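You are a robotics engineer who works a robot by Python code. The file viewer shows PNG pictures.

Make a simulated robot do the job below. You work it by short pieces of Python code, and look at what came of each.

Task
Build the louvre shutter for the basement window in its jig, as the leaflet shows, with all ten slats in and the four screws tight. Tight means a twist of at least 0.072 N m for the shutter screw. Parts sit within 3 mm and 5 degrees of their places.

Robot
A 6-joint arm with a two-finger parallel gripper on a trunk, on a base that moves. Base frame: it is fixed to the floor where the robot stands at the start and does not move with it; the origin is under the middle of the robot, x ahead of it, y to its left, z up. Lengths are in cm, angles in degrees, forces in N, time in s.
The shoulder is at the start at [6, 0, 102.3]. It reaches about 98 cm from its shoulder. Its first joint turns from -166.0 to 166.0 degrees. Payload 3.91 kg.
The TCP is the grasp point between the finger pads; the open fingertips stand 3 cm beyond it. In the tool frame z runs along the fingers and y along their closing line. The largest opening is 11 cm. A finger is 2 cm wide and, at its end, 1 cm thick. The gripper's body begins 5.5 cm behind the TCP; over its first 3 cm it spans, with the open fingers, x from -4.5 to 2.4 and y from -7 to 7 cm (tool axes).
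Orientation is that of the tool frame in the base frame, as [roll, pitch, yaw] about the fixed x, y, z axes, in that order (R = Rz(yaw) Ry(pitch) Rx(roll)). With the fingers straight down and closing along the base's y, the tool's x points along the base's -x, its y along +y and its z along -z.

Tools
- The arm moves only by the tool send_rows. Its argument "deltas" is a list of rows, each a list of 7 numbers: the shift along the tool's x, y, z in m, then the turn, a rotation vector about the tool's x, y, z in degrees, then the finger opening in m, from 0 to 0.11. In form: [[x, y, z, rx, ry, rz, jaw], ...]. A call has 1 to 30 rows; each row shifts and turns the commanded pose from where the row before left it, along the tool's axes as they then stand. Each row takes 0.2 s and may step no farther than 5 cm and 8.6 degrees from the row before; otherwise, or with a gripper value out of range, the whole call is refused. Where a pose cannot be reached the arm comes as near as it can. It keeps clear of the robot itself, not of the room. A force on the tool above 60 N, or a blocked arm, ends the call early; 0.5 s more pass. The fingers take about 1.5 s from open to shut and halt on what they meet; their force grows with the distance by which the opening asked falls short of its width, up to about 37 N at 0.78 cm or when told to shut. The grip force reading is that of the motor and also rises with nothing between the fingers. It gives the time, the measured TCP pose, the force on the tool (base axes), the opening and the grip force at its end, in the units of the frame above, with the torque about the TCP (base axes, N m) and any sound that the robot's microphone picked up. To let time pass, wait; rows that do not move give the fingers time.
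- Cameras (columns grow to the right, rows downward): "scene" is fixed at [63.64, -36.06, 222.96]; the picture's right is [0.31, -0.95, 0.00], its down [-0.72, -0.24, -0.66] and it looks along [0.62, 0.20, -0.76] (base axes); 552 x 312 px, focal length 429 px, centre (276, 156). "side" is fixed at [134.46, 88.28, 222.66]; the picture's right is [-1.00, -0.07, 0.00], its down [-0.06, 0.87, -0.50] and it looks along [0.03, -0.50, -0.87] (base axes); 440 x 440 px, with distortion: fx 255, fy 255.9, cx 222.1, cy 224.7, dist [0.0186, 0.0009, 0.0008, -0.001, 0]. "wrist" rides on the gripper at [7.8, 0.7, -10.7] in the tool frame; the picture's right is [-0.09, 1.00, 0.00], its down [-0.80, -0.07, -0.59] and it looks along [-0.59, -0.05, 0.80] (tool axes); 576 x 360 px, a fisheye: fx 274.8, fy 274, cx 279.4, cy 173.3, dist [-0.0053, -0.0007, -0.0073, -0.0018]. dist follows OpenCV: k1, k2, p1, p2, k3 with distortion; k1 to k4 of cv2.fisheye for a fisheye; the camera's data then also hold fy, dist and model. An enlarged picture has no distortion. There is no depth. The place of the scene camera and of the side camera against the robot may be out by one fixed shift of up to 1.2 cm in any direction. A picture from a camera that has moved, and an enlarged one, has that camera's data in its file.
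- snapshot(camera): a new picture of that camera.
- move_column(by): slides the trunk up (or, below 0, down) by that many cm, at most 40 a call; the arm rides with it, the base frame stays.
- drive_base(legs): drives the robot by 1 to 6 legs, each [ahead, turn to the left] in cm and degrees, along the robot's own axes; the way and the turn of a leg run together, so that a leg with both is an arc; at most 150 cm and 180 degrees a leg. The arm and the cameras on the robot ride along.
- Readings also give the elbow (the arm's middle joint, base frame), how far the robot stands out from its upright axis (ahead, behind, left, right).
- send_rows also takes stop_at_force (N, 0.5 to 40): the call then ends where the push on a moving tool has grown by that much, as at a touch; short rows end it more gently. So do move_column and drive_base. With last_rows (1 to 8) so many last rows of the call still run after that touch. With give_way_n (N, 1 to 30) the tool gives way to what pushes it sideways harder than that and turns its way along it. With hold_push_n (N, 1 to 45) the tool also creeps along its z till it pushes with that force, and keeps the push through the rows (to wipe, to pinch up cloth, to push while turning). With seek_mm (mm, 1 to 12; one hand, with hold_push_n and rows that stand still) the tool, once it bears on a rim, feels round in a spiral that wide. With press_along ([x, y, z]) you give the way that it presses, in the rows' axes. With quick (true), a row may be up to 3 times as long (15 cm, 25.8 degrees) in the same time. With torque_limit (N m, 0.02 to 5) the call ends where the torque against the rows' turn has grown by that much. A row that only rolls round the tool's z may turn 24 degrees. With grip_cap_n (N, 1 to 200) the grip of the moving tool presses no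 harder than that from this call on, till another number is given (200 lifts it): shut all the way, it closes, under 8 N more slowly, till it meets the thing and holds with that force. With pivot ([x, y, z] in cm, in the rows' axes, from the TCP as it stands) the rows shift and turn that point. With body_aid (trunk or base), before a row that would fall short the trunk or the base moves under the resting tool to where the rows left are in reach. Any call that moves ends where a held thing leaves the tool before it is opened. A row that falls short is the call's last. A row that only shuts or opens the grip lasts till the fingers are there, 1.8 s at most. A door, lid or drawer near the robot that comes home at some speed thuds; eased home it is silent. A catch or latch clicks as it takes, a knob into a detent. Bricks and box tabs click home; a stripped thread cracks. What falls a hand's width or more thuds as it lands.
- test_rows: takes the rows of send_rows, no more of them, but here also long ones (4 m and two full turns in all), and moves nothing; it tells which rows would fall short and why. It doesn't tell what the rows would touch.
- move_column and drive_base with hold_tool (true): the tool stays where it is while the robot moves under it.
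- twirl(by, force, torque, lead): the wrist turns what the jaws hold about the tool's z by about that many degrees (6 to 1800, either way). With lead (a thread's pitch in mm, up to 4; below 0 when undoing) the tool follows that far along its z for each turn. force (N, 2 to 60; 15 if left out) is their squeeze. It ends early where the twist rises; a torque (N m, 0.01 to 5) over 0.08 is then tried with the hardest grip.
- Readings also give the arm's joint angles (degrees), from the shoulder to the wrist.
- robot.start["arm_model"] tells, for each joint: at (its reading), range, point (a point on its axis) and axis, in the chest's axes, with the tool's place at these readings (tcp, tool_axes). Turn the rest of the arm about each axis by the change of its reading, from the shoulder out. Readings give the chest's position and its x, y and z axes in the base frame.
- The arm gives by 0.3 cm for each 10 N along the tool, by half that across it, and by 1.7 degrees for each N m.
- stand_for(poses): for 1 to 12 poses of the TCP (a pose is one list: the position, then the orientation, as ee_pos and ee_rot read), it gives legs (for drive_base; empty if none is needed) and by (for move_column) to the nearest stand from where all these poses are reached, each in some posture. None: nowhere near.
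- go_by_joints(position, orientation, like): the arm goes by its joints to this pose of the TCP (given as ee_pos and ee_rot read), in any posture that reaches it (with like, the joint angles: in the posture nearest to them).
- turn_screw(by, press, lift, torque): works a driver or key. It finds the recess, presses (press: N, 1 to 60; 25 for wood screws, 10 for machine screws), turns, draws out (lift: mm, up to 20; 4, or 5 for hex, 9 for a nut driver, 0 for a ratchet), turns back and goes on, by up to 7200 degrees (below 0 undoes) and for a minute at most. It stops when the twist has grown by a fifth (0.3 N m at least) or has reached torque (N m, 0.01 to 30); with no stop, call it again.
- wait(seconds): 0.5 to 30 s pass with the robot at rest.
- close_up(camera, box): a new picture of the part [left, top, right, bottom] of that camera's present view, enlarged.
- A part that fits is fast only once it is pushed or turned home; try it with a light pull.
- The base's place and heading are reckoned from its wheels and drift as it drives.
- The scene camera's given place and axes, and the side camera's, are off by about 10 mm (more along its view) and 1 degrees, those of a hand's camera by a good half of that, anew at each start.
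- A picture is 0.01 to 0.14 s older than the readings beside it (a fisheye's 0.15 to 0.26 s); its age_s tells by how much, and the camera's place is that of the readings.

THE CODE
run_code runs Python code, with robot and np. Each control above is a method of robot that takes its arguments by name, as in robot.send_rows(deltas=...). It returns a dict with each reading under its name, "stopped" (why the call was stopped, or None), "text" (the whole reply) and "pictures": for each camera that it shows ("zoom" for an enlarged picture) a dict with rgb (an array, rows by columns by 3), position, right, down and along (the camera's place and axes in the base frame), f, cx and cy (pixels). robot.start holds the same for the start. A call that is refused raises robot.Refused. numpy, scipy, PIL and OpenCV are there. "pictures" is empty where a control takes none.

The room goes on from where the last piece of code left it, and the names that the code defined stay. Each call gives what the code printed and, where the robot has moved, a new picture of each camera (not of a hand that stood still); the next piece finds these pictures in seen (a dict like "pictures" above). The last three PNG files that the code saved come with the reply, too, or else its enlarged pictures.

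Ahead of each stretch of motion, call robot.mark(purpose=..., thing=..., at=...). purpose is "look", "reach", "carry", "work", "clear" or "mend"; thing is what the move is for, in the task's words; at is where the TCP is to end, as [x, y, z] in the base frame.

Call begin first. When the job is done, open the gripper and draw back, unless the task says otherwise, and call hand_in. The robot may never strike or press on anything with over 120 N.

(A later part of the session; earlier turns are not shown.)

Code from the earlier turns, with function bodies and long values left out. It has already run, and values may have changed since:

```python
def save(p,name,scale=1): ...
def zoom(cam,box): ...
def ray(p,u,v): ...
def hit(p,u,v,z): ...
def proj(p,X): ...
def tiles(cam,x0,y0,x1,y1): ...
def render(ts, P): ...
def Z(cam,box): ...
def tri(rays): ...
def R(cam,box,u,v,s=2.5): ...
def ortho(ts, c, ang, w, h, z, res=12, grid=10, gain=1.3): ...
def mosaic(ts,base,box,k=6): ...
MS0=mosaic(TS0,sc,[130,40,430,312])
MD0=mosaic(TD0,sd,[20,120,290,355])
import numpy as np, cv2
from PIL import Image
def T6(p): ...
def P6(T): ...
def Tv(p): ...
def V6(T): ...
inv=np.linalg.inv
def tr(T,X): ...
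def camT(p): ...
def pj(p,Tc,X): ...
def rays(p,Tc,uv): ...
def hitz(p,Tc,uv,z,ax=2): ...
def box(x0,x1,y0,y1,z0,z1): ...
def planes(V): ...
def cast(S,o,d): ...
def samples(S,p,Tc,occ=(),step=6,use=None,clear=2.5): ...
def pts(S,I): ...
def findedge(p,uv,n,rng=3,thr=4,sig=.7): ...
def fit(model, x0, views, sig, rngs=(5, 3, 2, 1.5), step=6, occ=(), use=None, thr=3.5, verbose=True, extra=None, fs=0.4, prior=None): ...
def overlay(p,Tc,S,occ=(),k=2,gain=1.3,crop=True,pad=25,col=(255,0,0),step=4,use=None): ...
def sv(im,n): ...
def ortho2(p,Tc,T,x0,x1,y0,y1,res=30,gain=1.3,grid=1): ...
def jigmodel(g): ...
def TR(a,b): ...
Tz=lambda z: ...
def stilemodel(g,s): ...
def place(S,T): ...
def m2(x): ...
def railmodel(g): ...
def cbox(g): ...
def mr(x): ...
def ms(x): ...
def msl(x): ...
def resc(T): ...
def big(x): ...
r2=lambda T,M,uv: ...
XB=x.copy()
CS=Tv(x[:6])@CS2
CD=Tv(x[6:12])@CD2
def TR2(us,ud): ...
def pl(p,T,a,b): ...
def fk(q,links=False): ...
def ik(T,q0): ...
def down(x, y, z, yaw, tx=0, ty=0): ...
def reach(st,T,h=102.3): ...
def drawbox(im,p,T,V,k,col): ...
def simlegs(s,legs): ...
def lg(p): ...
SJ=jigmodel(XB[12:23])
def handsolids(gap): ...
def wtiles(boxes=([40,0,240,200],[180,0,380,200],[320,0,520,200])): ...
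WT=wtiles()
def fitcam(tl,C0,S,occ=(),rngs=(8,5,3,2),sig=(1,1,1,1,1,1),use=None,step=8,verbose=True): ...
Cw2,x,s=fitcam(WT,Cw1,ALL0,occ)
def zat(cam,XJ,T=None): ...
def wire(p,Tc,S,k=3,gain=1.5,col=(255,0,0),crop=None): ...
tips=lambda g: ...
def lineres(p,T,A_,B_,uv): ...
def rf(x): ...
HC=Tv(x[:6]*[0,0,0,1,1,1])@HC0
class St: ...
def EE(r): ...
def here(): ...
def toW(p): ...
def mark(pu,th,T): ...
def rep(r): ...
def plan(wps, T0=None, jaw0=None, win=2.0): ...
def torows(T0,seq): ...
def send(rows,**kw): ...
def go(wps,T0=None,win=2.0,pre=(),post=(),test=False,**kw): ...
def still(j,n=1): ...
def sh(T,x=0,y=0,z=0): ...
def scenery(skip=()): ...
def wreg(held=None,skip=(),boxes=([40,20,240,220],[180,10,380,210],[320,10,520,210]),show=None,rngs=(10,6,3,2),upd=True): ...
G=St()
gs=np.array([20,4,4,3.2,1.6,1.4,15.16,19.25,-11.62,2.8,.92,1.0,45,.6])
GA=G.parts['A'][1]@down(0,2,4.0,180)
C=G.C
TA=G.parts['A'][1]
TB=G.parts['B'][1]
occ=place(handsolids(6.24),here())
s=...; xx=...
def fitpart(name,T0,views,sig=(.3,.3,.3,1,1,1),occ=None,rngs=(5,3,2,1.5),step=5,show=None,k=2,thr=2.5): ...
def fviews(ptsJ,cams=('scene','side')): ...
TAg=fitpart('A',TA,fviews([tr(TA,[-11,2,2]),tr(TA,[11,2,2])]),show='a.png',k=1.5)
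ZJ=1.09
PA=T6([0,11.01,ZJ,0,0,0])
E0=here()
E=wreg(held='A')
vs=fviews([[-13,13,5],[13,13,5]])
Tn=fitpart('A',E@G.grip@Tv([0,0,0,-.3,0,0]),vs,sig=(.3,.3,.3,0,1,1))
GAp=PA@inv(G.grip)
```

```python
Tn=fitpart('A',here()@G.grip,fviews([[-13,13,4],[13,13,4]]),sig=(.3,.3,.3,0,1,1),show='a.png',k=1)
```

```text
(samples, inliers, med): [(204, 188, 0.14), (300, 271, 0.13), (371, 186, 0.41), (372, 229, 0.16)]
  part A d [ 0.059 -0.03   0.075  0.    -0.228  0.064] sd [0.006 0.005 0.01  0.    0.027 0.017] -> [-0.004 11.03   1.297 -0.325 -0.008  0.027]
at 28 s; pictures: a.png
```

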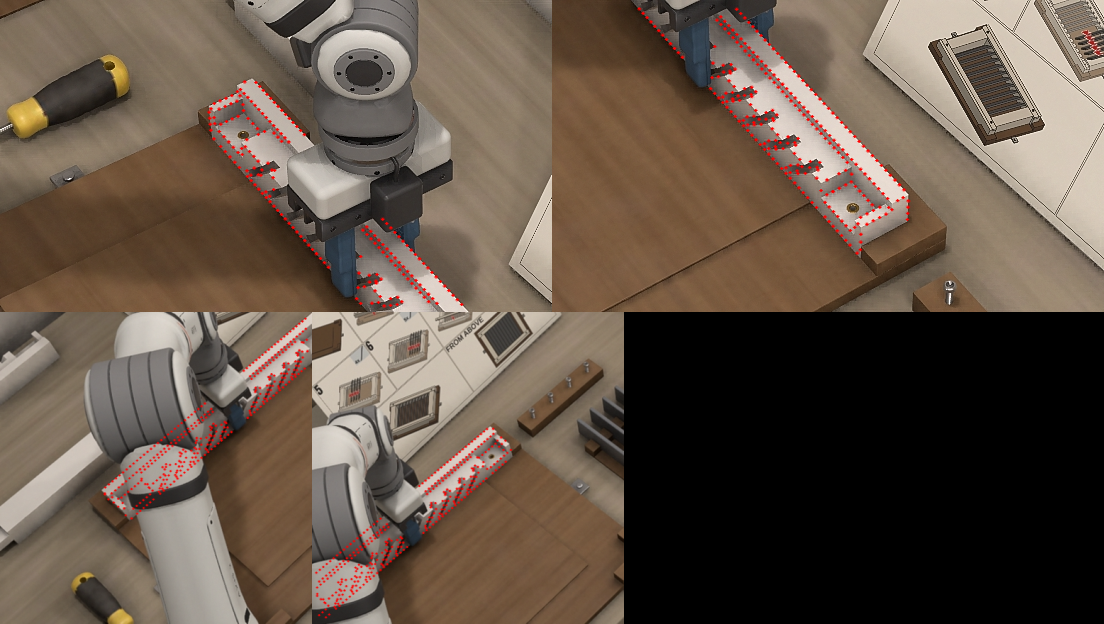

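```python
def prof(p,Tc,T,a0,a1,b0,b1,ax):
    im=ortho2(p,Tc,T,*((a0,a1,b0,b1) if ax==0 else (b0,b1,a0,a1)),res=50,gain=1,grid=0).astype(float).mean(2)
    pr=im.mean(0) if ax==0 else im.mean(1)[::-1]
    return a0+(np.arange(len(pr))+.5)/50,pr
import matplotlib; matplotlib.use('Agg'); import matplotlib.pyplot as plt
fig,ax=plt.subplots(1,3,figsize=(12,3.5))
for p,Tc,n in[(MS0,CS,'scene'),(MD0,CD,'side'),(WT[1],Cw2,'wrist')]:
    for i,(a0,a1,axx) in enumerate([(-11.8,-10.2,1),(10.2,11.8,1),(13.2,14.8,0)]):
        s_,pr=prof(p,Tc,Tz(1.29),a0,a1,-6,6,axx);ax[i].plot(s_,pr-pr.mean(),label=n);ax[i].grid(True)
ax[0].legend();plt.savefig('a.png',dpi=90)
r=rep(robot.wait(seconds=.5)) if 0 else None
```

```text
Traceback (most recent call last):
  File "code32", line 5, in <module>
    import matplotlib; matplotlib.use('Agg'); import matplotlib.pyplot as plt
    ^^^^^^^^^^^^^^^^^
ModuleNotFoundError: No module named 'matplotlib'
at 28 s; pictures: none, as the robot has not moved
```

```python
for p,Tc,n in[(MS0,CS,'scene'),(MD0,CD,'side'),(WT[1],Cw2,'wrist')]:
    for i,(a0,a1,axx) in enumerate([(-11.5,-10.5,1),(10.5,11.5,1),(13.5,14.5,0)]):
        s_,pr=prof(p,Tc,Tz(1.29),a0,a1,-6,6,axx);print(n,a0,np.round(pr[1::2]-pr.mean()).astype(int))
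print(np.round(np.arange(25)*.04+.03,2))
wz=zoom('wrist',[150,20,350,220]);sv(wire(wz,here()@HC,[SJ[1]],1.3,1.6),'a.png')
```

```text
scene -11.5 [  3   2   1   0  -1  -2  -3  -4  -5  -4  -2  -7 -24 -28  -7  10  11   7   7   8   8   8   9   9   9]
scene 10.5 [ 3  3  3  3  4  4  4  5  7  8  2 -7 -9 -7 -5 -5 -4 -3 -3 -2 -2 -1 -1  0  1]
scene 13.5 [ 10  10  10  10  10  10  12  17  18   8 -12 -30 -35 -23  -9  -3  -3  -3  -2  -1  -1   0   1   3   4]
side -11.5 [  3   2   0  -1  -2  -3  -3  -3  -4  -7 -12 -17 -19 -16  -8   1   8  11  11  10  10   9   9  10  10]
side 10.5 [ 2  2  2  2  2  3  3  4  4  3  1 -1 -3 -4 -5 -4 -4 -3 -2 -2 -1 -1  0  0  1]
side 13.5 [ 2  2  2  2  2  2  2  2  2  2  1 -1 -2 -3 -3 -3 -3 -2 -2 -1 -1  0  0  1  1]
wrist -11.5 [  1   0  -1  -1  -1  -2  -3  -3  -5  -6  -7  -9 -15 -14  -3   6   7   7   7   7   7   7   7   8   8]
wrist 10.5 [ 2  2  2  2  2  3  3  4  5  5  3  0 -3 -5 -6 -5 -4 -3 -2 -2 -2 -1 -1  0  0]
wrist 13.5 [ 2  2  2  2  2  2  2  2  2  2  3  1 -2 -5 -5 -5 -4 -3 -2 -1  0  0  1  1  1]
[0.03 0.07 0.11 0.15 0.19 0.23 0.27 0.31 0.35 0.39 0.43 0.47 0.51 0.55 0.59 0.63 0.67 0.71 0.75 0.79 0.83 0.87 0.91 0.95 0.99]
at 28 s; pictures: a.png
```

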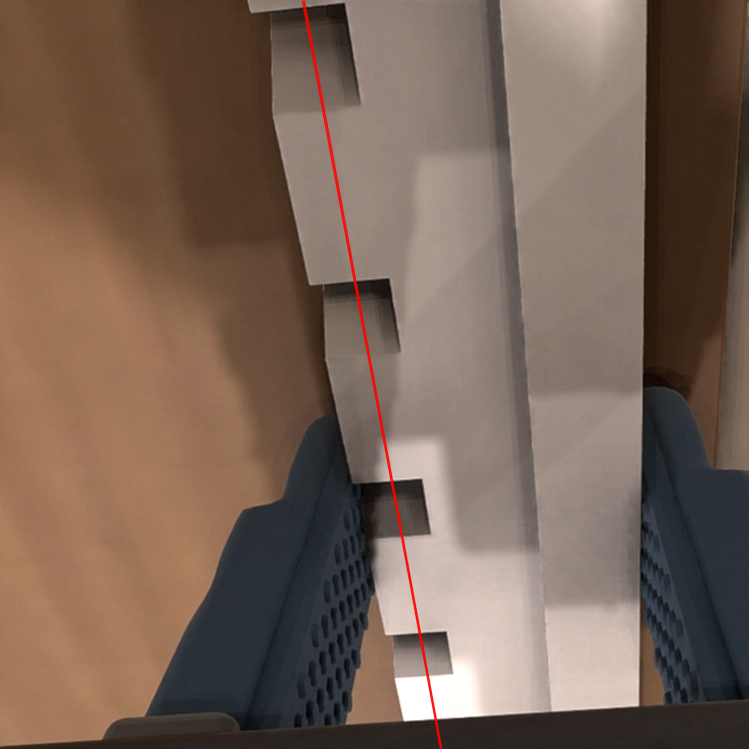

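```python
gj=XB[12:23].copy();gj[7]=13.9;gj[8]=10.94;gj[9]=1.29;SJ=jigmodel(gj)
E0=here();T1=sh(E0,y=-.05,z=-.19);T1[:3,:3]=(T1@Tv([0,0,0,-.2,0,0]))[:3,:3]
r=go([(T1,0,.2)],win=.5,post=still(0))
assert r['contact_force'][2]<8
mark('clear','stile',sh(E0,z=7))
r=send(still(5.8))
G.parts['A']=(G.parts['A'][0],PA)
GB=TB@down(0,-2,4.0,180)
mark('reach','stile',GB)
E0=here()
go([(sh(E0,z=6),5.8,2.5),(sh(GB,y=-4,z=7),5.8,3.5),(sh(GB,y=-.8,z=5),5.8,1.8)])
TAn=fitpart('A',PA,fviews([[-13,13,4],[13,13,4]]),sig=(.3,.3,.3,0,1,1),show='b.png',k=1)
G.parts['A']=(G.parts['A'][0],TAn)
E=wreg(show='a.png')
```

```text
t 28.3 J [  -0.11   13.      5.25 -179.65   -0.26 -179.98] F [ 0.3 -0.3  3.3] M [-0.08  0.01 -0.06] gap 3.98 36.4 q [34, 37, 0, 100, 0, 43, 56] cz 102.35 {"joints allow a turn about the tool's z of": [110.0, -220.0]}
t 29.5 J [  -0.11   13.02    5.23 -179.65   -0.26 -179.98] F [-1.   0.7  0.3] M [-0.01  0.01 -0.05] gap 5.78 0.0 q [34, 37, 0, 100, 0, 43, 56] cz 102.34 {'mean force': [-0.16, 0.1, -0.42], "joints allow a turn about the tool's z of": [110.0, -220.0]}
t 33.6 J [ -29.46   42.32    8.83  179.65   -0.06 -178.58] F [-0.5 -0.3  0.9] M [-0.01 -0.01 -0.01] gap 5.78 0.0 q [1, 65, 0, 38, 0, 77, 88] cz 102.34 {"joints allow a turn about the tool's z of": [80.0, -260.0]}
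  (samples, inliers, med): [(335, 305, 0.13), (351, 322, 0.13), (442, 375, 0.33), (444, 411, 0.18)]
  part A d [-0.039 -0.01   0.201  0.    -0.005  0.003] sd [0.005 0.004 0.008 0.    0.026 0.016] -> [-0.039 11.     1.291 -0.    -0.005  0.003]
  (samples, inliers, med): [(195, 52, 0.48), (182, 180, 0.06), (21, 21, 0.06)]
  wreg shift [ 0.006  0.17  -0.016] turn [ 0.13 -0.19  0.07] sd [0.008 0.019 0.007 0.063 0.025 0.016] -> [ -29.45   42.49    8.82  179.52    0.13 -178.52]
at 34 s; pictures: scene, wrist, side, b.png, a.png
```

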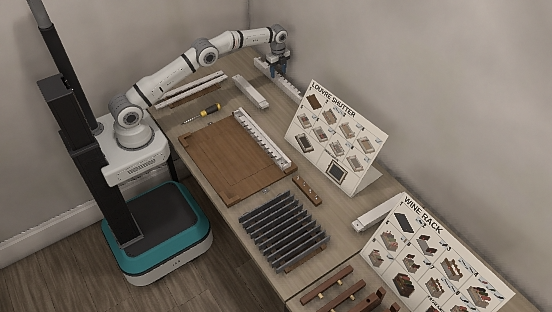

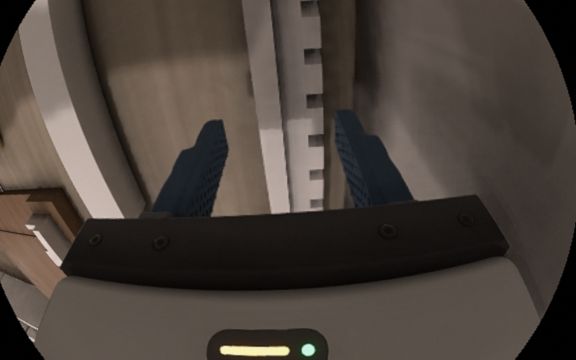

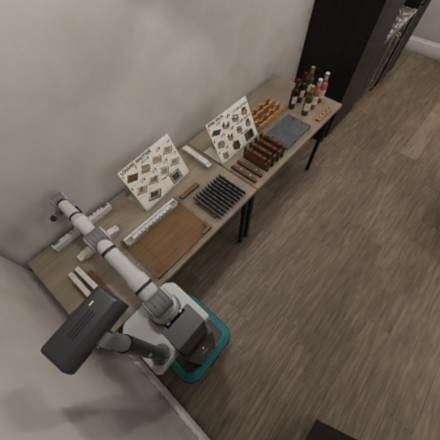

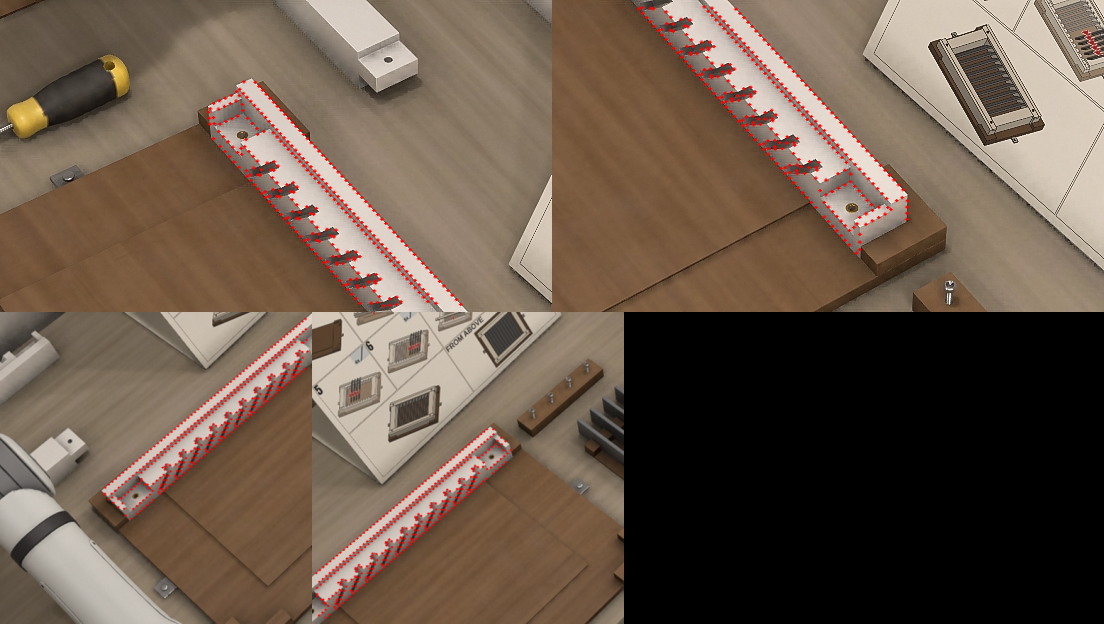

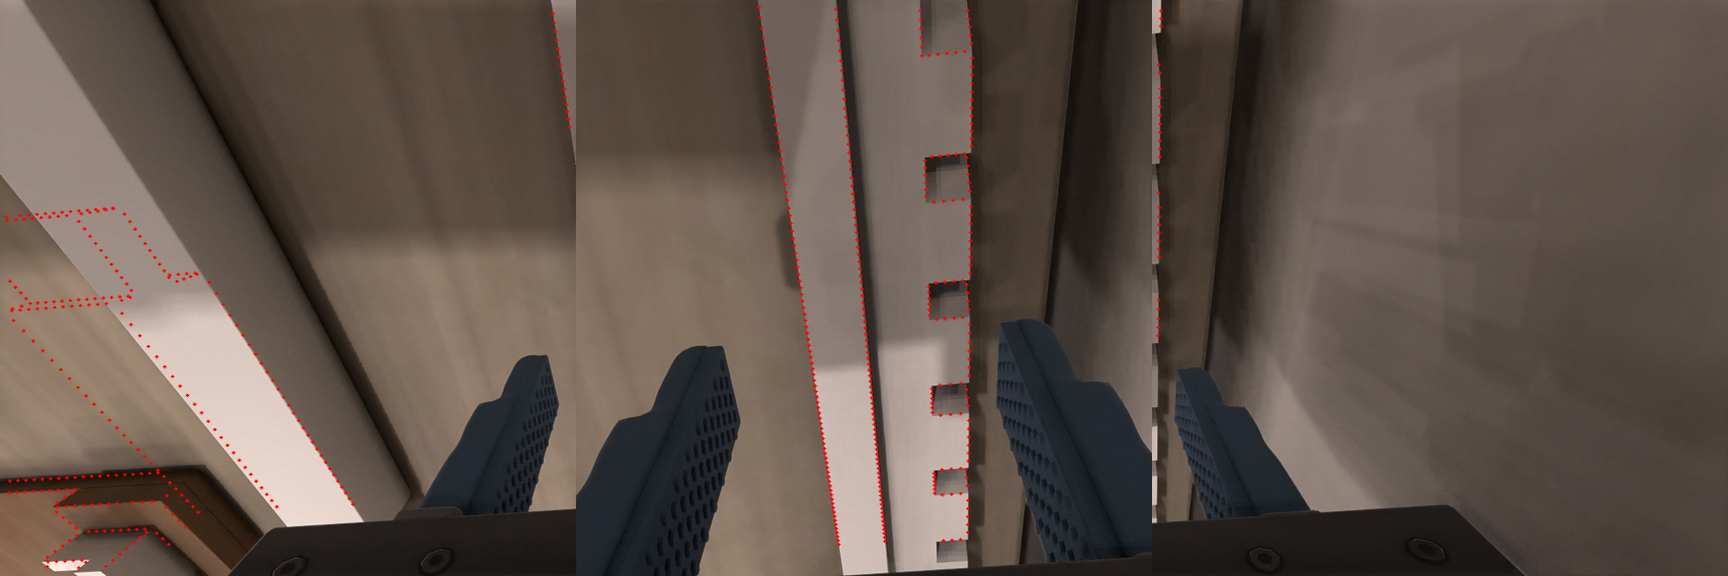

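```python
a_=zat('scene',[-26,28,3]);b_=zat('side',[-26,28,3])
sv(np.vstack([ortho2(a_,CS,Tz(3.87),-46,-6,18,38,28,grid=2),ortho2(b_,CD,Tz(3.87),-46,-6,18,38,28,grid=2)]),'a.png')
vs=fviews([[-13,13,4],[13,13,4]])
T_=fitpart('A',TAn,vs,sig=(.3,.3,.3,2,1,1))
p=vs[1][0];uv=pj(p,CS,np.array([17,11,1.5]));cr=(uv[0]-90,uv[1]-75,uv[0]+70,uv[1]+45)
p2=vs[2][0];uv=pj(p2,CD,np.array([-17,11,1.5]));cr2=(uv[0]-60,uv[1]-75,uv[0]+60,uv[1]+45)
i1=wire(p,CS,[],6,1.8,crop=cr);i2=wire(p2,CD,[],6,1.8,crop=cr2);h=min(i1.shape[0],i2.shape[0]);sv(np.hstack([i1[:h],i2[:h]]),'b.png')
```

```text
(samples, inliers, med): [(335, 306, 0.08), (351, 324, 0.08), (439, 389, 0.32), (441, 409, 0.15)]
  part A d [ 0.003  0.022 -0.004  0.602  0.     0.   ] sd [0.005 0.005 0.008 0.089 0.027 0.016] -> [-0.036 11.022  1.286  0.602 -0.005  0.004]
at 34 s; pictures: a.png, b.png
```

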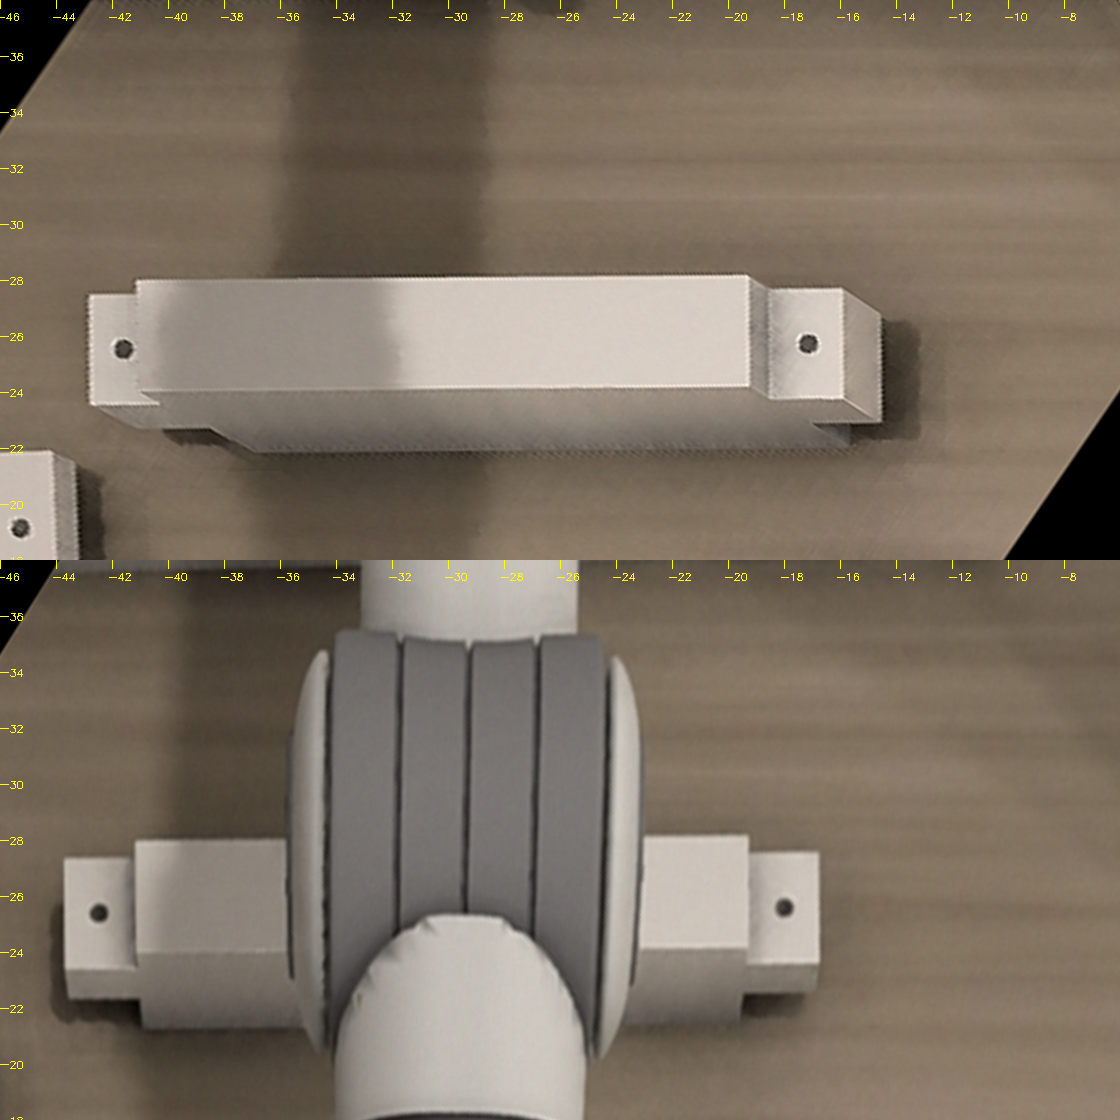

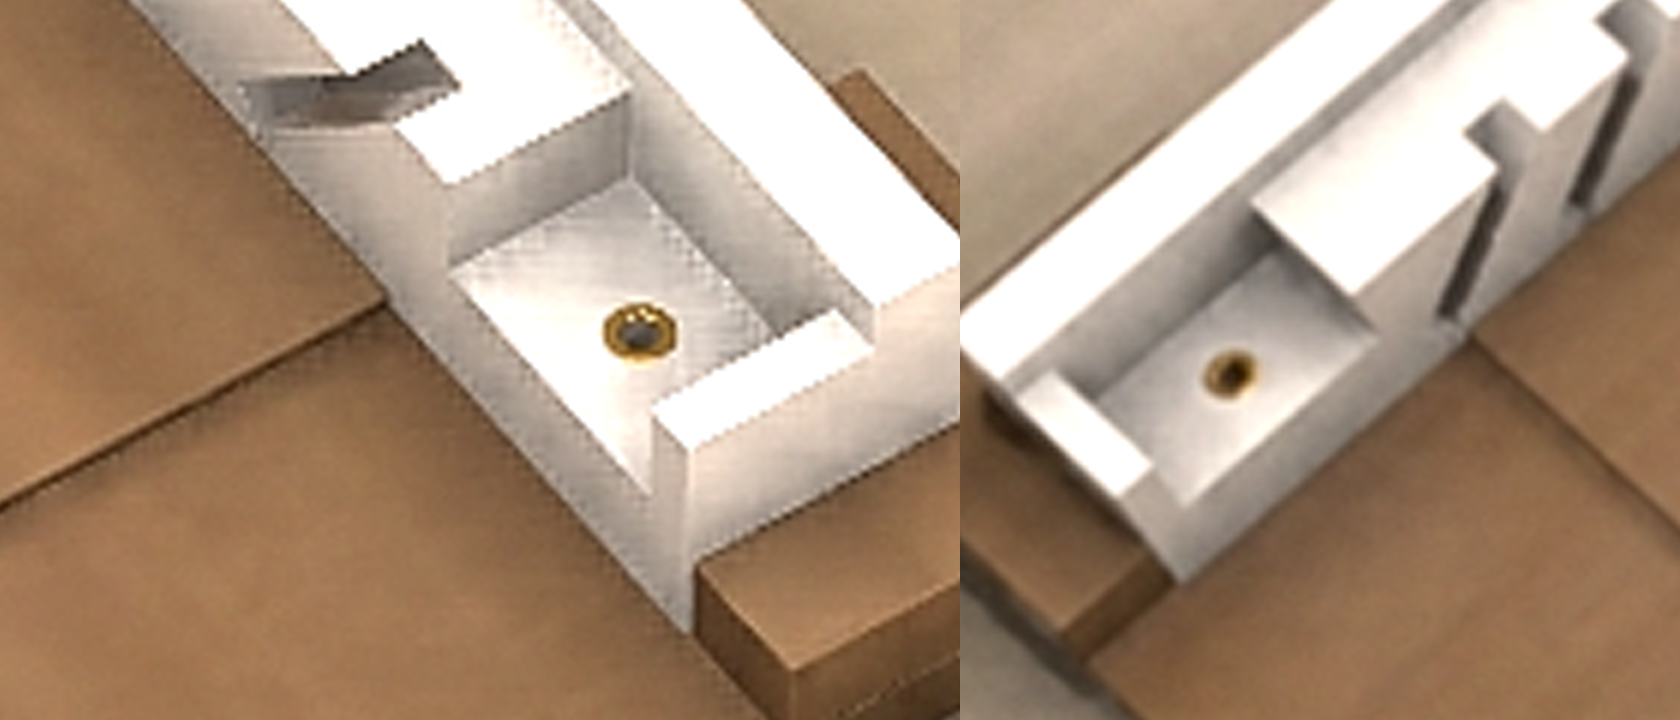

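```python
def mH(x): 
    S=stilemodel(gs,1)
    for V in S: V[V[:,2]==0,2]=-x[0]
    return place(S,TAn)
x,s=fit(mH,[.15],vs,[.3],rngs=(3,2),occ=[SJ[0]]+SJ[2:],step=3,use=[1,2,3,4],thr=3);print('extra depth',x,s)
# bottom edge of the ends only
for p,Tc in vs:
    for xa,xb in((14.6,19.5),(-19.5,-14.6)):
        xs_=np.linspace(xa,xb,12);out=[]
        X=np.stack([xs_,0*xs_+11.0,0*xs_+1.15],1);uv=pj(p,Tc,X);d=pj(p,Tc,X+[0,0,.1])-uv;tg=uv[-1]-uv[0];tg/=np.linalg.norm(tg);n=np.tile([-tg[1],tg[0]],(12,1))
        if uv.min()<5 or uv[:,0].max()>p['rgb'].shape[1]-5 or uv[:,1].max()>p['rgb'].shape[0]-5: continue
        off,ok,gm=findedge(p,uv,n,3);print(xa,'bottom z',np.median(1.15+.1*off/(d*n).sum(1)).round(2))
G.parts['r1']=(G.parts['r1'][0],fitpart('r1',T6([-30.2,26.1,.07,0,0,.4]),[(a_,CS),(b_,CD)],sig=(.3,.3,0,0,0,1)))
```

```text
(samples, inliers, med): [(59, 55, 0.16), (76, 74, 0.15), (49, 49, 0.29), (60, 58, 0.15)]
extra depth [0.183] [0.014]
-19.5 bottom z 1.08
14.6 bottom z 1.08
-19.5 bottom z 1.19
14.6 bottom z 1.13
  (samples, inliers, med): [(187, 179, 0.23), (187, 108, 0.19)]
  part r1 d [-0.001 -0.024  0.     0.     0.     0.1  ] sd [0.007 0.004 0.    0.    0.    0.028] -> [-30.201  26.076   0.07    0.      0.      0.5  ]
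at 34 s; pictures: none, as the robot has not moved
```

```python
gs=np.array([20,4,4.2,3.4,1.8,1.4,15.16,19.25,-11.62,2.8,.94,1.0,45,.8]);gr=np.array([10.95,13.56,2,4.0,1.62,3.2])
for k_,s_ in(('A',1),('B',-1)): G.parts[k_]=(stilemodel(gs,s_),sh(G.parts[k_][1],z=-.2))
for k_ in('r1','r2'): G.parts[k_]=(railmodel(gr),sh(G.parts[k_][1],z=-.2))
TB=G.parts['B'][1]
E=wreg()
mark('reach','stile',GB)
r=go([(sh(GB,z=2.5),5.8,1.4),(GB,5.8,1.4)],post=still(0),win=1.5)
E=wreg()
TBg=fitpart('B',TB,fviews([tr(TB,[-11,-2,2]),tr(TB,[11,-2,2])]),sig=(.3,.3,.3,0,1,1))
G.grip=inv(E)@TBg;print('grip',P6(G.grip))
assert abs(r['finger_gap']-4)<.15 and abs(G.grip[1,3]-2)<.2
PB=T6([-.02,-11.01,ZJ,0,0,0]);GBp=PB@inv(G.grip)
mark('carry','stile',GBp)
E0=here()
wps=[(sh(E0,y=-.6,z=4),0,1.8),(sh(E0,y=-4,z=8.5),0,2.5),(T6([-21,14,8.5,0,0,.7])@inv(G.grip),0,3.3),(sh(GBp,x=-2,y=3,z=7),0,3.3),(sh(GBp,z=4.5),0,2),(sh(GBp,z=2.1),0,1.2)]
go(wps,test=True);
```

```text
(samples, inliers, med): [(249, 160, 0.4), (179, 177, 0.11), (22, 22, 0.24)]
  wreg shift [0.01  0.019 0.036] turn [-0.22  0.22 -0.02] sd [0.005 0.007 0.006 0.025 0.017 0.011] -> [ -29.44   42.51    8.85  179.73   -0.09 -178.54]
t 35.7 J [ -29.64   43.37    4.09 -179.87    0.31 -178.44] F [-0.4 -0.6  1. ] M [ 0.02  0.02 -0.  ] gap 3.98 36.0 q [1, 70, 0, 35, 0, 75, 88] cz 102.34 {"joints allow a turn about the tool's z of": [80.0, -260.0]}
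  (samples, inliers, med): [(199, 132, 0.51), (283, 250, 0.19), (14, 14, 0.1)]
  wreg shift [ 0.093 -0.173 -0.041] turn [ 0.11 -0.09 -0.08] sd [0.003 0.006 0.004 0.03  0.013 0.011] -> [ -29.55   43.2     4.05 -179.97    0.4  -178.52]
  (samples, inliers, med): [(187, 187, 0.11), (200, 179, 0.11), (276, 238, 0.22), (264, 227, 0.14)]
  part B d [ 0.029  0.004  0.03   0.    -0.02  -0.028] sd [0.007 0.009 0.011 0.    0.035 0.028] -> [-29.54   45.201  -0.14    0.     -0.02    1.39 ]
grip [  -0.032    2.003    4.185 -179.969   -0.379 -179.909]
29 rows; every row is in reach
at 36 s; pictures: scene, wrist, side, 163_zoom.png, 164_zoom.png, 165_zoom.png
```

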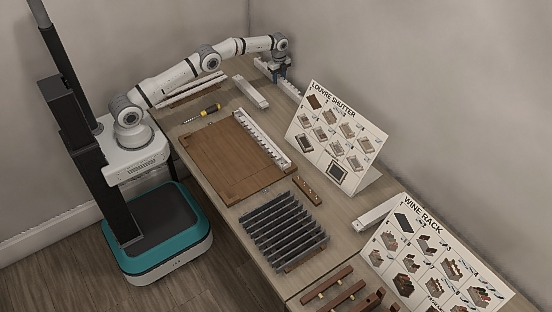

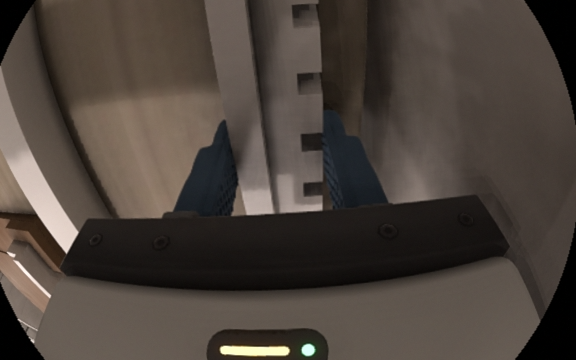

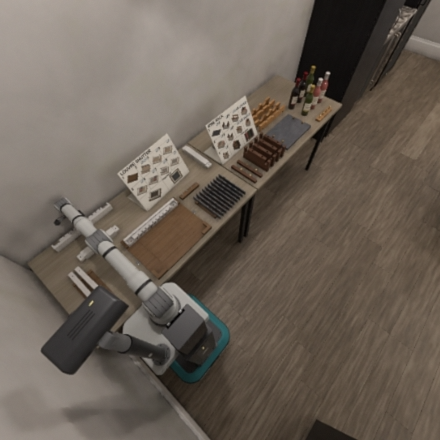

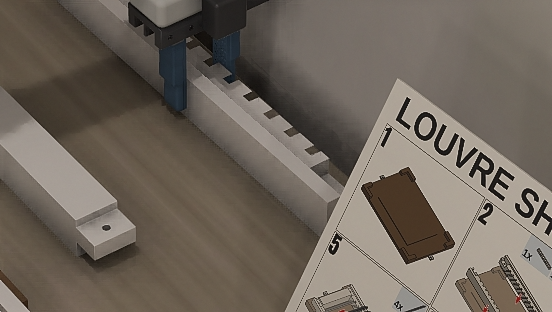

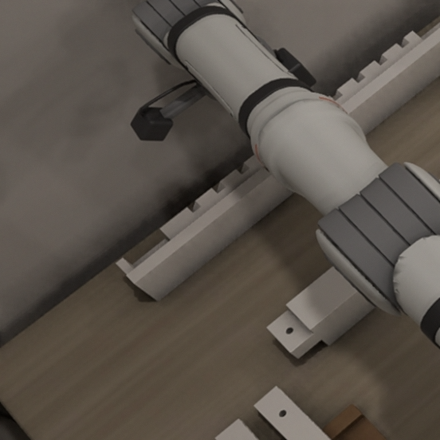

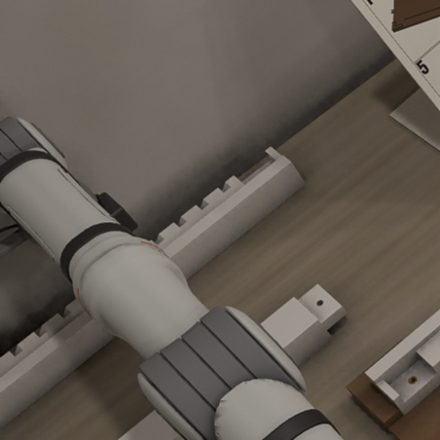

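```python
go(wps)
E=wreg(held='B')
Tn=fitpart('B',E@G.grip,fviews([[-13,-13,5],[13,-13,5]]),sig=(.3,.3,.3,0,1,1),show='a.png',k=1)
print('grip',P6(inv(E)@Tn))
```

```text
t 42.0 J [  -0.22  -13.27    7.35 -179.77    0.3  -179.82] F [ 0.3 -0.6 -2.3] M [-0.01  0.01 -0.02] gap 3.98 37.0 q [58, 16, 0, 135, 0, 29, 33] cz 102.34 {"joints allow a turn about the tool's z of": [140.0, -200.0]}
  (samples, inliers, med): [(58, 58, 0.06), (45, 45, 0.08), (148, 86, 0.49)]
  wreg shift [-0.205 -0.247 -0.367] turn [ 0.68 -0.44 -0.07] sd [0.046 0.032 0.031 0.047 0.095 0.073] -> [  -0.43  -13.52    6.98  179.56    0.75 -179.9 ]
  (samples, inliers, med): [(124, 112, 0.12), (236, 233, 0.18), (249, 206, 0.23), (246, 241, 0.15)]
  part B d [0.191 0.212 0.159 0.    0.456 0.056] sd [0.006 0.004 0.009 0.    0.025 0.012] -> [ -0.156 -11.274   2.974   0.473   0.084   0.076]
grip [  -0.225    2.215    4.027 -179.969   -0.834 -179.965]
at 42 s; pictures: scene, wrist, side, a.png
```

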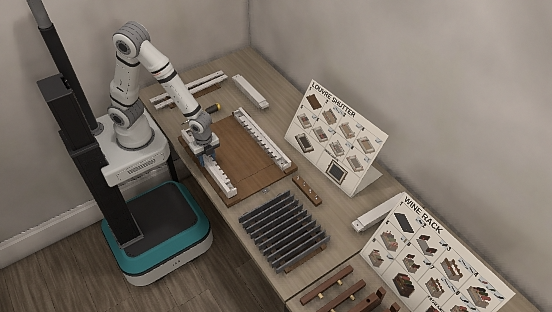

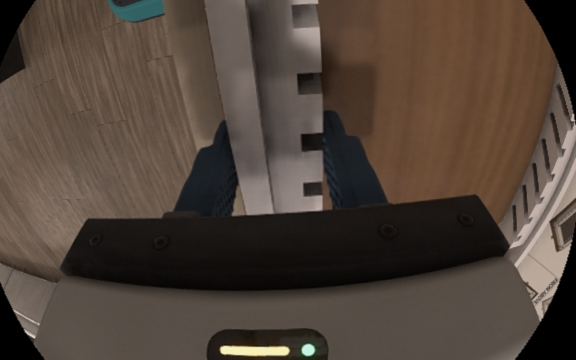

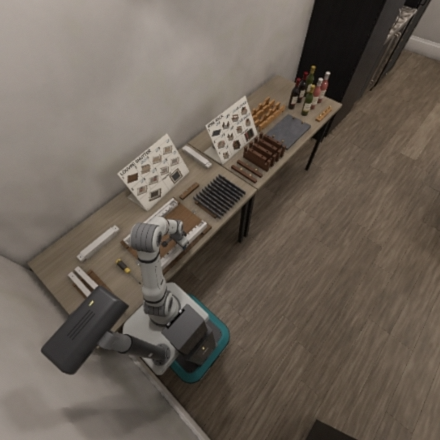

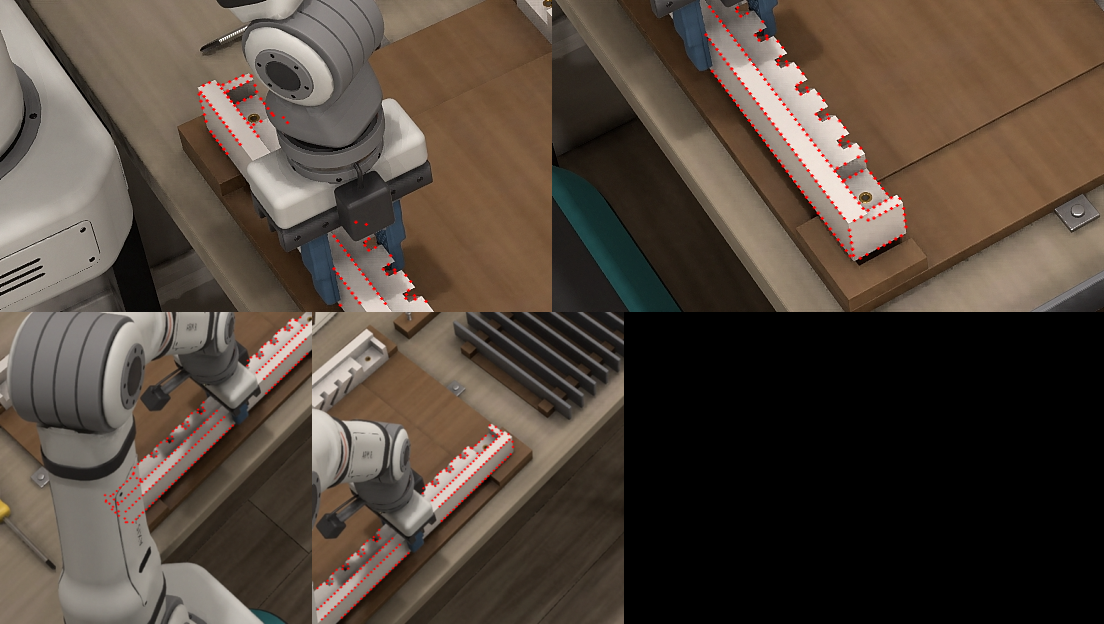

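```python
G.regs.pop()
def sync(Tn): G.TWJ=EE(G.r)@inv(Tn@inv(G.grip))
Tn=fitpart('B',T6([-.156,-11.27,2.98,-.15,.08,.076]),fviews([[-13,-13,5],[13,-13,5]]),sig=(.3,.3,.3,0,1,1))
sync(Tn);print(P6(here()),P6(GBp))
r=go([(sh(GBp,z=1.75),0,.25,1),(sh(GBp,z=1.6),0,.15),(sh(GBp,z=-.08),0,.4)],win=1,stop_at_force=7)
Tn=fitpart('B',here()@G.grip,fviews([[-13,-13,4],[13,-13,4]]),sig=(.3,.3,.3,0,1,1),show='a.png',k=.8)
```

```text
(samples, inliers, med): [(123, 113, 0.06), (236, 234, 0.06), (249, 207, 0.13), (246, 241, 0.13)]
  part B d [ 0.    -0.048 -0.02   0.     0.005  0.007] sd [0.006 0.004 0.009 0.    0.024 0.011] -> [ -0.155 -11.318   2.96   -0.15    0.085   0.083]
[  -0.203  -13.308    7.151 -179.819    0.293 -179.824] [  -0.077  -13.011    5.276 -179.969    0.379 -179.908]
t 44.0 J [  0.08 -12.9    5.72 179.78  -0.31 179.97] F [ 0.9  0.4 -3. ] M [ 0.03  0.01 -0.  ] gap 3.96 37.5 q [58, 18, 0, 134, 1, 28, 32] cz 102.33 {'stopped': "stopped in row 8: the force on the tool changed by as much as was asked; the commanded pose now lies on the row's line, as far along as the tool got", "joints allow a turn about the tool's z of": [140.0, -200.0], 'stopped in row 8': "the force on the tool changed by as much as was asked; the commanded pose now lies on the row's line, as far along as the tool got"}
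  (samples, inliers, med): [(124, 113, 0.06), (215, 215, 0.05), (241, 193, 0.15), (240, 230, 0.11)]
  part B d [-0.109 -0.076  0.135  0.     0.857 -0.044] sd [0.006 0.004 0.009 0.    0.025 0.012] -> [ -0.019 -10.958   1.678   0.248   1.542  -0.156]
at 44 s; pictures: scene, wrist, side, a.png
```

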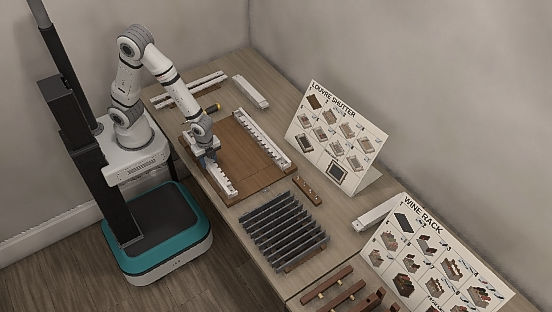

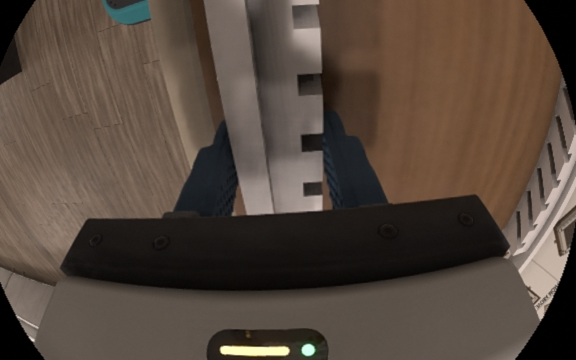

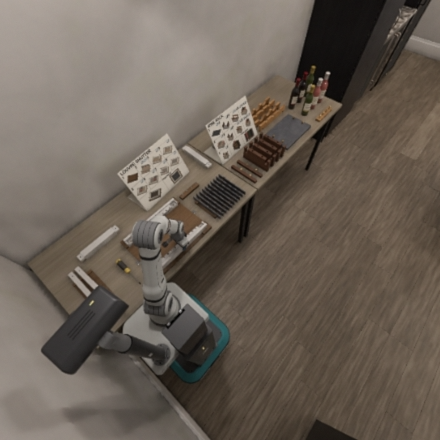

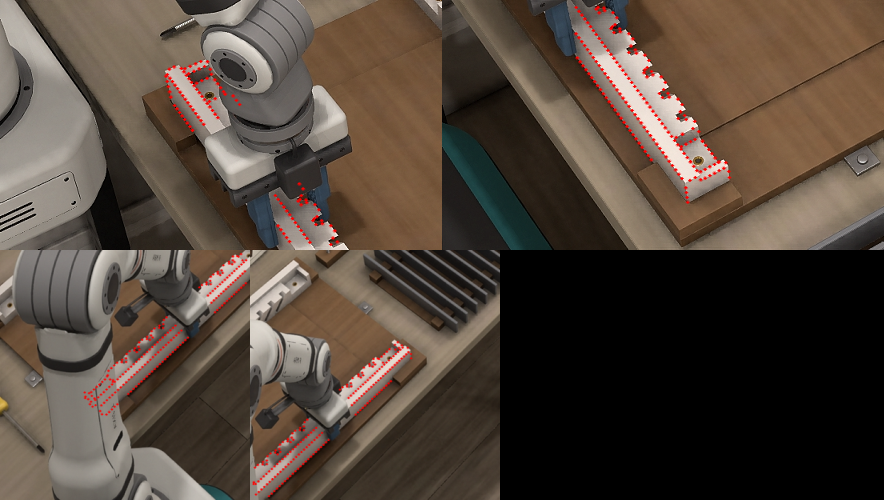

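```python
G.grip=inv(here())@Tn
GBp=T6([-.01,-11.01,ZJ,0,0,0])@inv(G.grip)
mid=T6([-.01,-11.01,ZJ+.35,0,.3,0])@inv(G.grip)
r=go([(mid,0,.15,.5),(sh(GBp,z=-.03),0,.15,.5)],win=1,stop_at_force=7)
Tn=fitpart('B',here()@G.grip,fviews([[-13,-13,4],[13,-13,4]]),sig=(.3,.3,.3,0,1,1),show='a.png',k=.8)
```

```text
t 45.8 J [   0.09  -13.02    5.19  179.88    1.29 -179.82] F [ 0.8 -0.6 -1. ] M [0.08 0.32 0.08] gap 3.96 36.9 q [57, 18, 0, 136, -1, 25, 34] cz 102.34 {"joints allow a turn about the tool's z of": [130.0, -200.0]}
  (samples, inliers, med): [(102, 89, 0.06), (213, 211, 0.06), (228, 200, 0.14), (237, 230, 0.1)]
  part B d [-0.13   0.063 -0.015  0.     0.024 -0.029] sd [0.007 0.004 0.009 0.    0.027 0.013] -> [ -0.035 -11.019   1.129   0.152  -0.033   0.018]
at 46 s; pictures: scene, wrist, side, a.png
```

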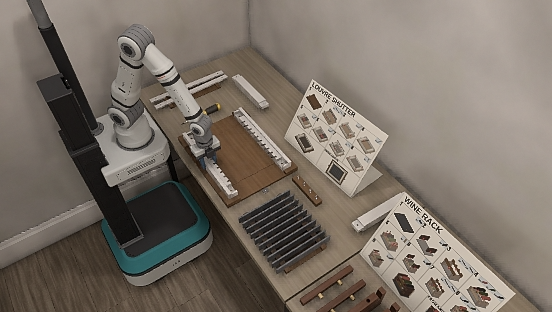

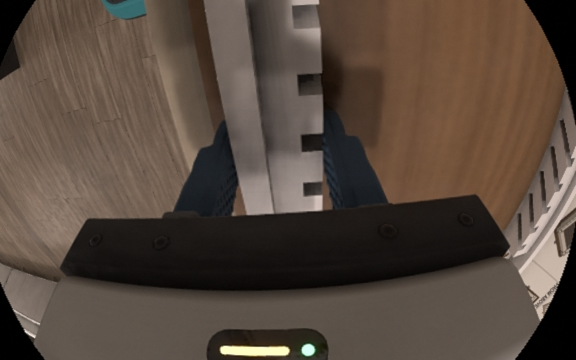

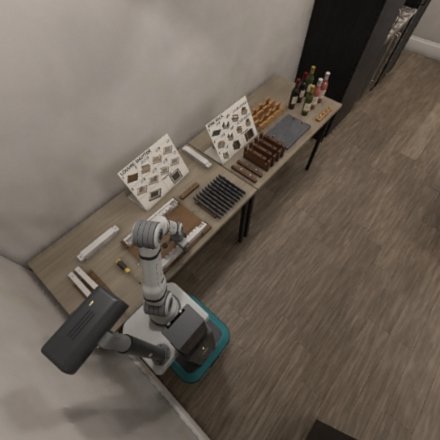

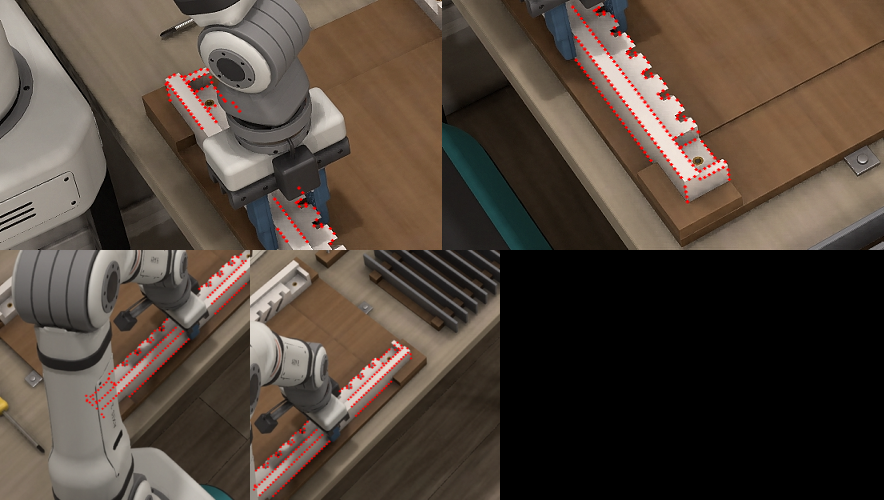

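```python
def blank(): Image.new('RGB',(8,8)).save('z.png')
def level():
    p=here()[:3,3];W=tr(G.TWJ,p);T=T6([0,0,0,0,0,P6(G.TWJ)[5]]);T[:3,3]=W-T[:3,:3]@p;G.TWJ=T
def release(thing,j):
    mark('clear',thing,sh(here(),z=6));return send(still(j))
G.parts['B']=(G.parts['B'][0],T6([-.035,-11.02,1.09,0,0,.02]))
release('stile',5.8);level()
Tr=G.parts['r1'][1];Gr=Tr@down(0,0,4.3,180)
mark('reach','rail',Gr)
E0=here()
go([(sh(E0,z=6.5),5.8,2.5),(sh(Gr,x=2,y=-3,z=8),6,3.5),(sh(Gr,z=5),6,1.8)])
for k_,y_ in(('A',13),('B',-13)):
    G.parts[k_]=(G.parts[k_][0],fitpart(k_,G.parts[k_][1],fviews([[-13,y_,4],[13,y_,4]]),sig=(.3,.3,.3,0,1,1)))
Tr=fitpart('r1',Tr,fviews([Tr[:3,3]+[0,0,2]]),sig=(.3,.3,0,0,0,1));G.parts['r1']=(G.parts['r1'][0],Tr);Gr=Tr@down(0,0,4.3,180)
E=wreg();blank()
```

```text
t 46.6 J [   0.05  -12.99    5.18 -179.82    1.69 -179.82] F [ 0.3 -0.  -0.4] M [ 0.    0.03 -0.01] gap 5.75 0.1 q [57, 18, 0, 136, -2, 25, 35] cz 102.34 {'mean force': [-0.39, -0.48, -0.52], "joints allow a turn about the tool's z of": [130.0, -200.0]}
t 51.3 J [ -30.11   26.14    9.2  -180.      0.2  -179.62] F [ 0.  -1.2  0.5] M [ 0.02 -0.05  0.01] gap 5.95 0.0 q [0, 38, 0, 91, 0, 52, 89] cz 102.34 {"joints allow a turn about the tool's z of": [80.0, -260.0]}
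  (samples, inliers, med): [(301, 281, 0.1), (298, 280, 0.1), (389, 354, 0.31), (390, 369, 0.14)]
  part A d [-0.001 -0.002 -0.001  0.     0.002 -0.002] sd [0.005 0.004 0.008 0.    0.026 0.016] -> [-0.04  10.998  1.09   0.    -0.003  0.001]
  (samples, inliers, med): [(222, 217, 0.07), (244, 242, 0.06), (285, 285, 0.14), (294, 292, 0.13)]
  part B d [ 0.    -0.011  0.032  0.    -0.034 -0.014] sd [0.006 0.003 0.008 0.    0.026 0.012] -> [ -0.035 -11.031   1.122   0.     -0.034   0.006]
  (samples, inliers, med): [(166, 143, 0.28), (170, 82, 0.26)]
  part r1 d [-0.004  0.03   0.     0.     0.    -0.127] sd [0.007 0.005 0.    0.    0.    0.032] -> [-30.206  26.106  -0.13    0.      0.      0.373]
  (samples, inliers, med): [(119, 71, 0.18), (121, 121, 0.07), (0, 0, None)]
  wreg shift [-0.051  0.086  0.139] turn [-0.01 -0.1   0.02] sd [0.013 0.036 0.017 0.096 0.039 0.023] -> [ -30.16   26.23    9.34 -179.99    0.3  -179.6 ]
at 51 s; pictures: scene, wrist, side, z.png
```

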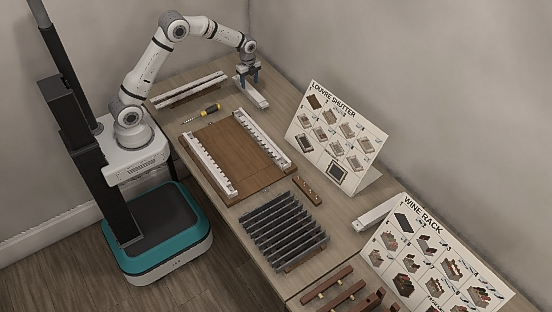

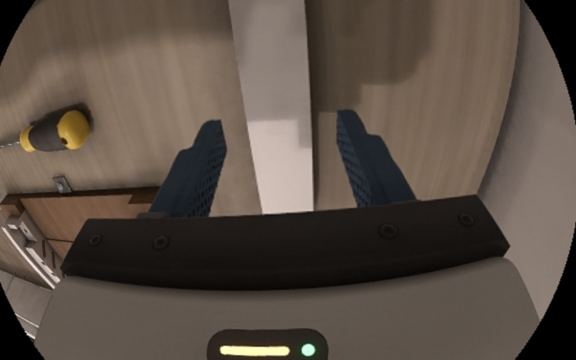

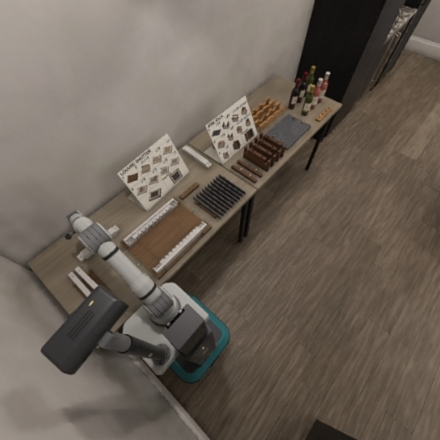

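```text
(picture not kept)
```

```python
r=go([(Gr,6,1.5)],post=still(0),win=1.5)
Trg=fitpart('r1',Tr,fviews([Tr[:3,3]+[0,0,2]]),sig=(.3,.3,0,0,0,1))
G.grip=inv(here())@Trg;print('grip',P6(G.grip));assert abs(r['finger_gap']-4)<.15
G.grip[1,3]=0
PR1=T6([-17.24,-.015,1.27,0,0,90]);Gp=PR1@inv(G.grip)
mark('carry','rail',Gp)
E0=here()
go([(sh(E0,z=7),0,2.2),(sh(Gp,z=6.5),0,3,6.5),(sh(Gp,z=3.0),0,1.3)])
def rv(x): return fviews([[x,-7,5],[x,7,5]],('scene',))+fviews([[x,0,5]],('side',))
Tn=fitpart('r1',here()@G.grip,rv(-17),sig=(.3,.3,.3,0,1,1),show='a.png',k=1)
print('grip',P6(inv(here())@Tn))
```

```text
t 53.9 J [ -30.25   26.02    4.13  179.91   -0.1  -179.5 ] F [-0.4 -0.7  0.1] M [-0.04 -0.01  0.01] gap 3.96 36.5 q [1, 42, 0, 93, 0, 46, 89] cz 102.34 {"joints allow a turn about the tool's z of": [80.0, -260.0]}
  (samples, inliers, med): [(128, 120, 0.24), (159, 91, 0.27)]
  part r1 d [ 0.014 -0.056  0.     0.     0.    -0.051] sd [0.007 0.005 0.    0.    0.    0.032] -> [-30.191  26.05   -0.13    0.      0.      0.322]
grip [  -0.07     0.022    4.258  179.912    0.101 -179.826]
t 58.6 J [-17.25  -0.12   8.67 179.9   -0.01 -90.3 ] F [-0.6  0.7 -1.6] M [-0.01 -0.01 -0.01] gap 3.96 36.6 q [23, 13, 0, 136, 0, 32, -22] cz 102.34 {"joints allow a turn about the tool's z of": [190.0, -150.0]}
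  (samples, inliers, med): [(206, 195, 0.24), (206, 196, 0.24), (102, 87, 0.22)]
  part r1 d [-0.056  0.004 -0.049  0.     0.08   0.157] sd [0.005 0.008 0.009 0.    0.046 0.047] -> [-17.265  -0.109   4.359   0.013  -0.011  89.679]
grip [  -0.014    0.004    4.307  179.912    0.021 -179.983]
at 59 s; pictures: scene, wrist, side, a.png
```

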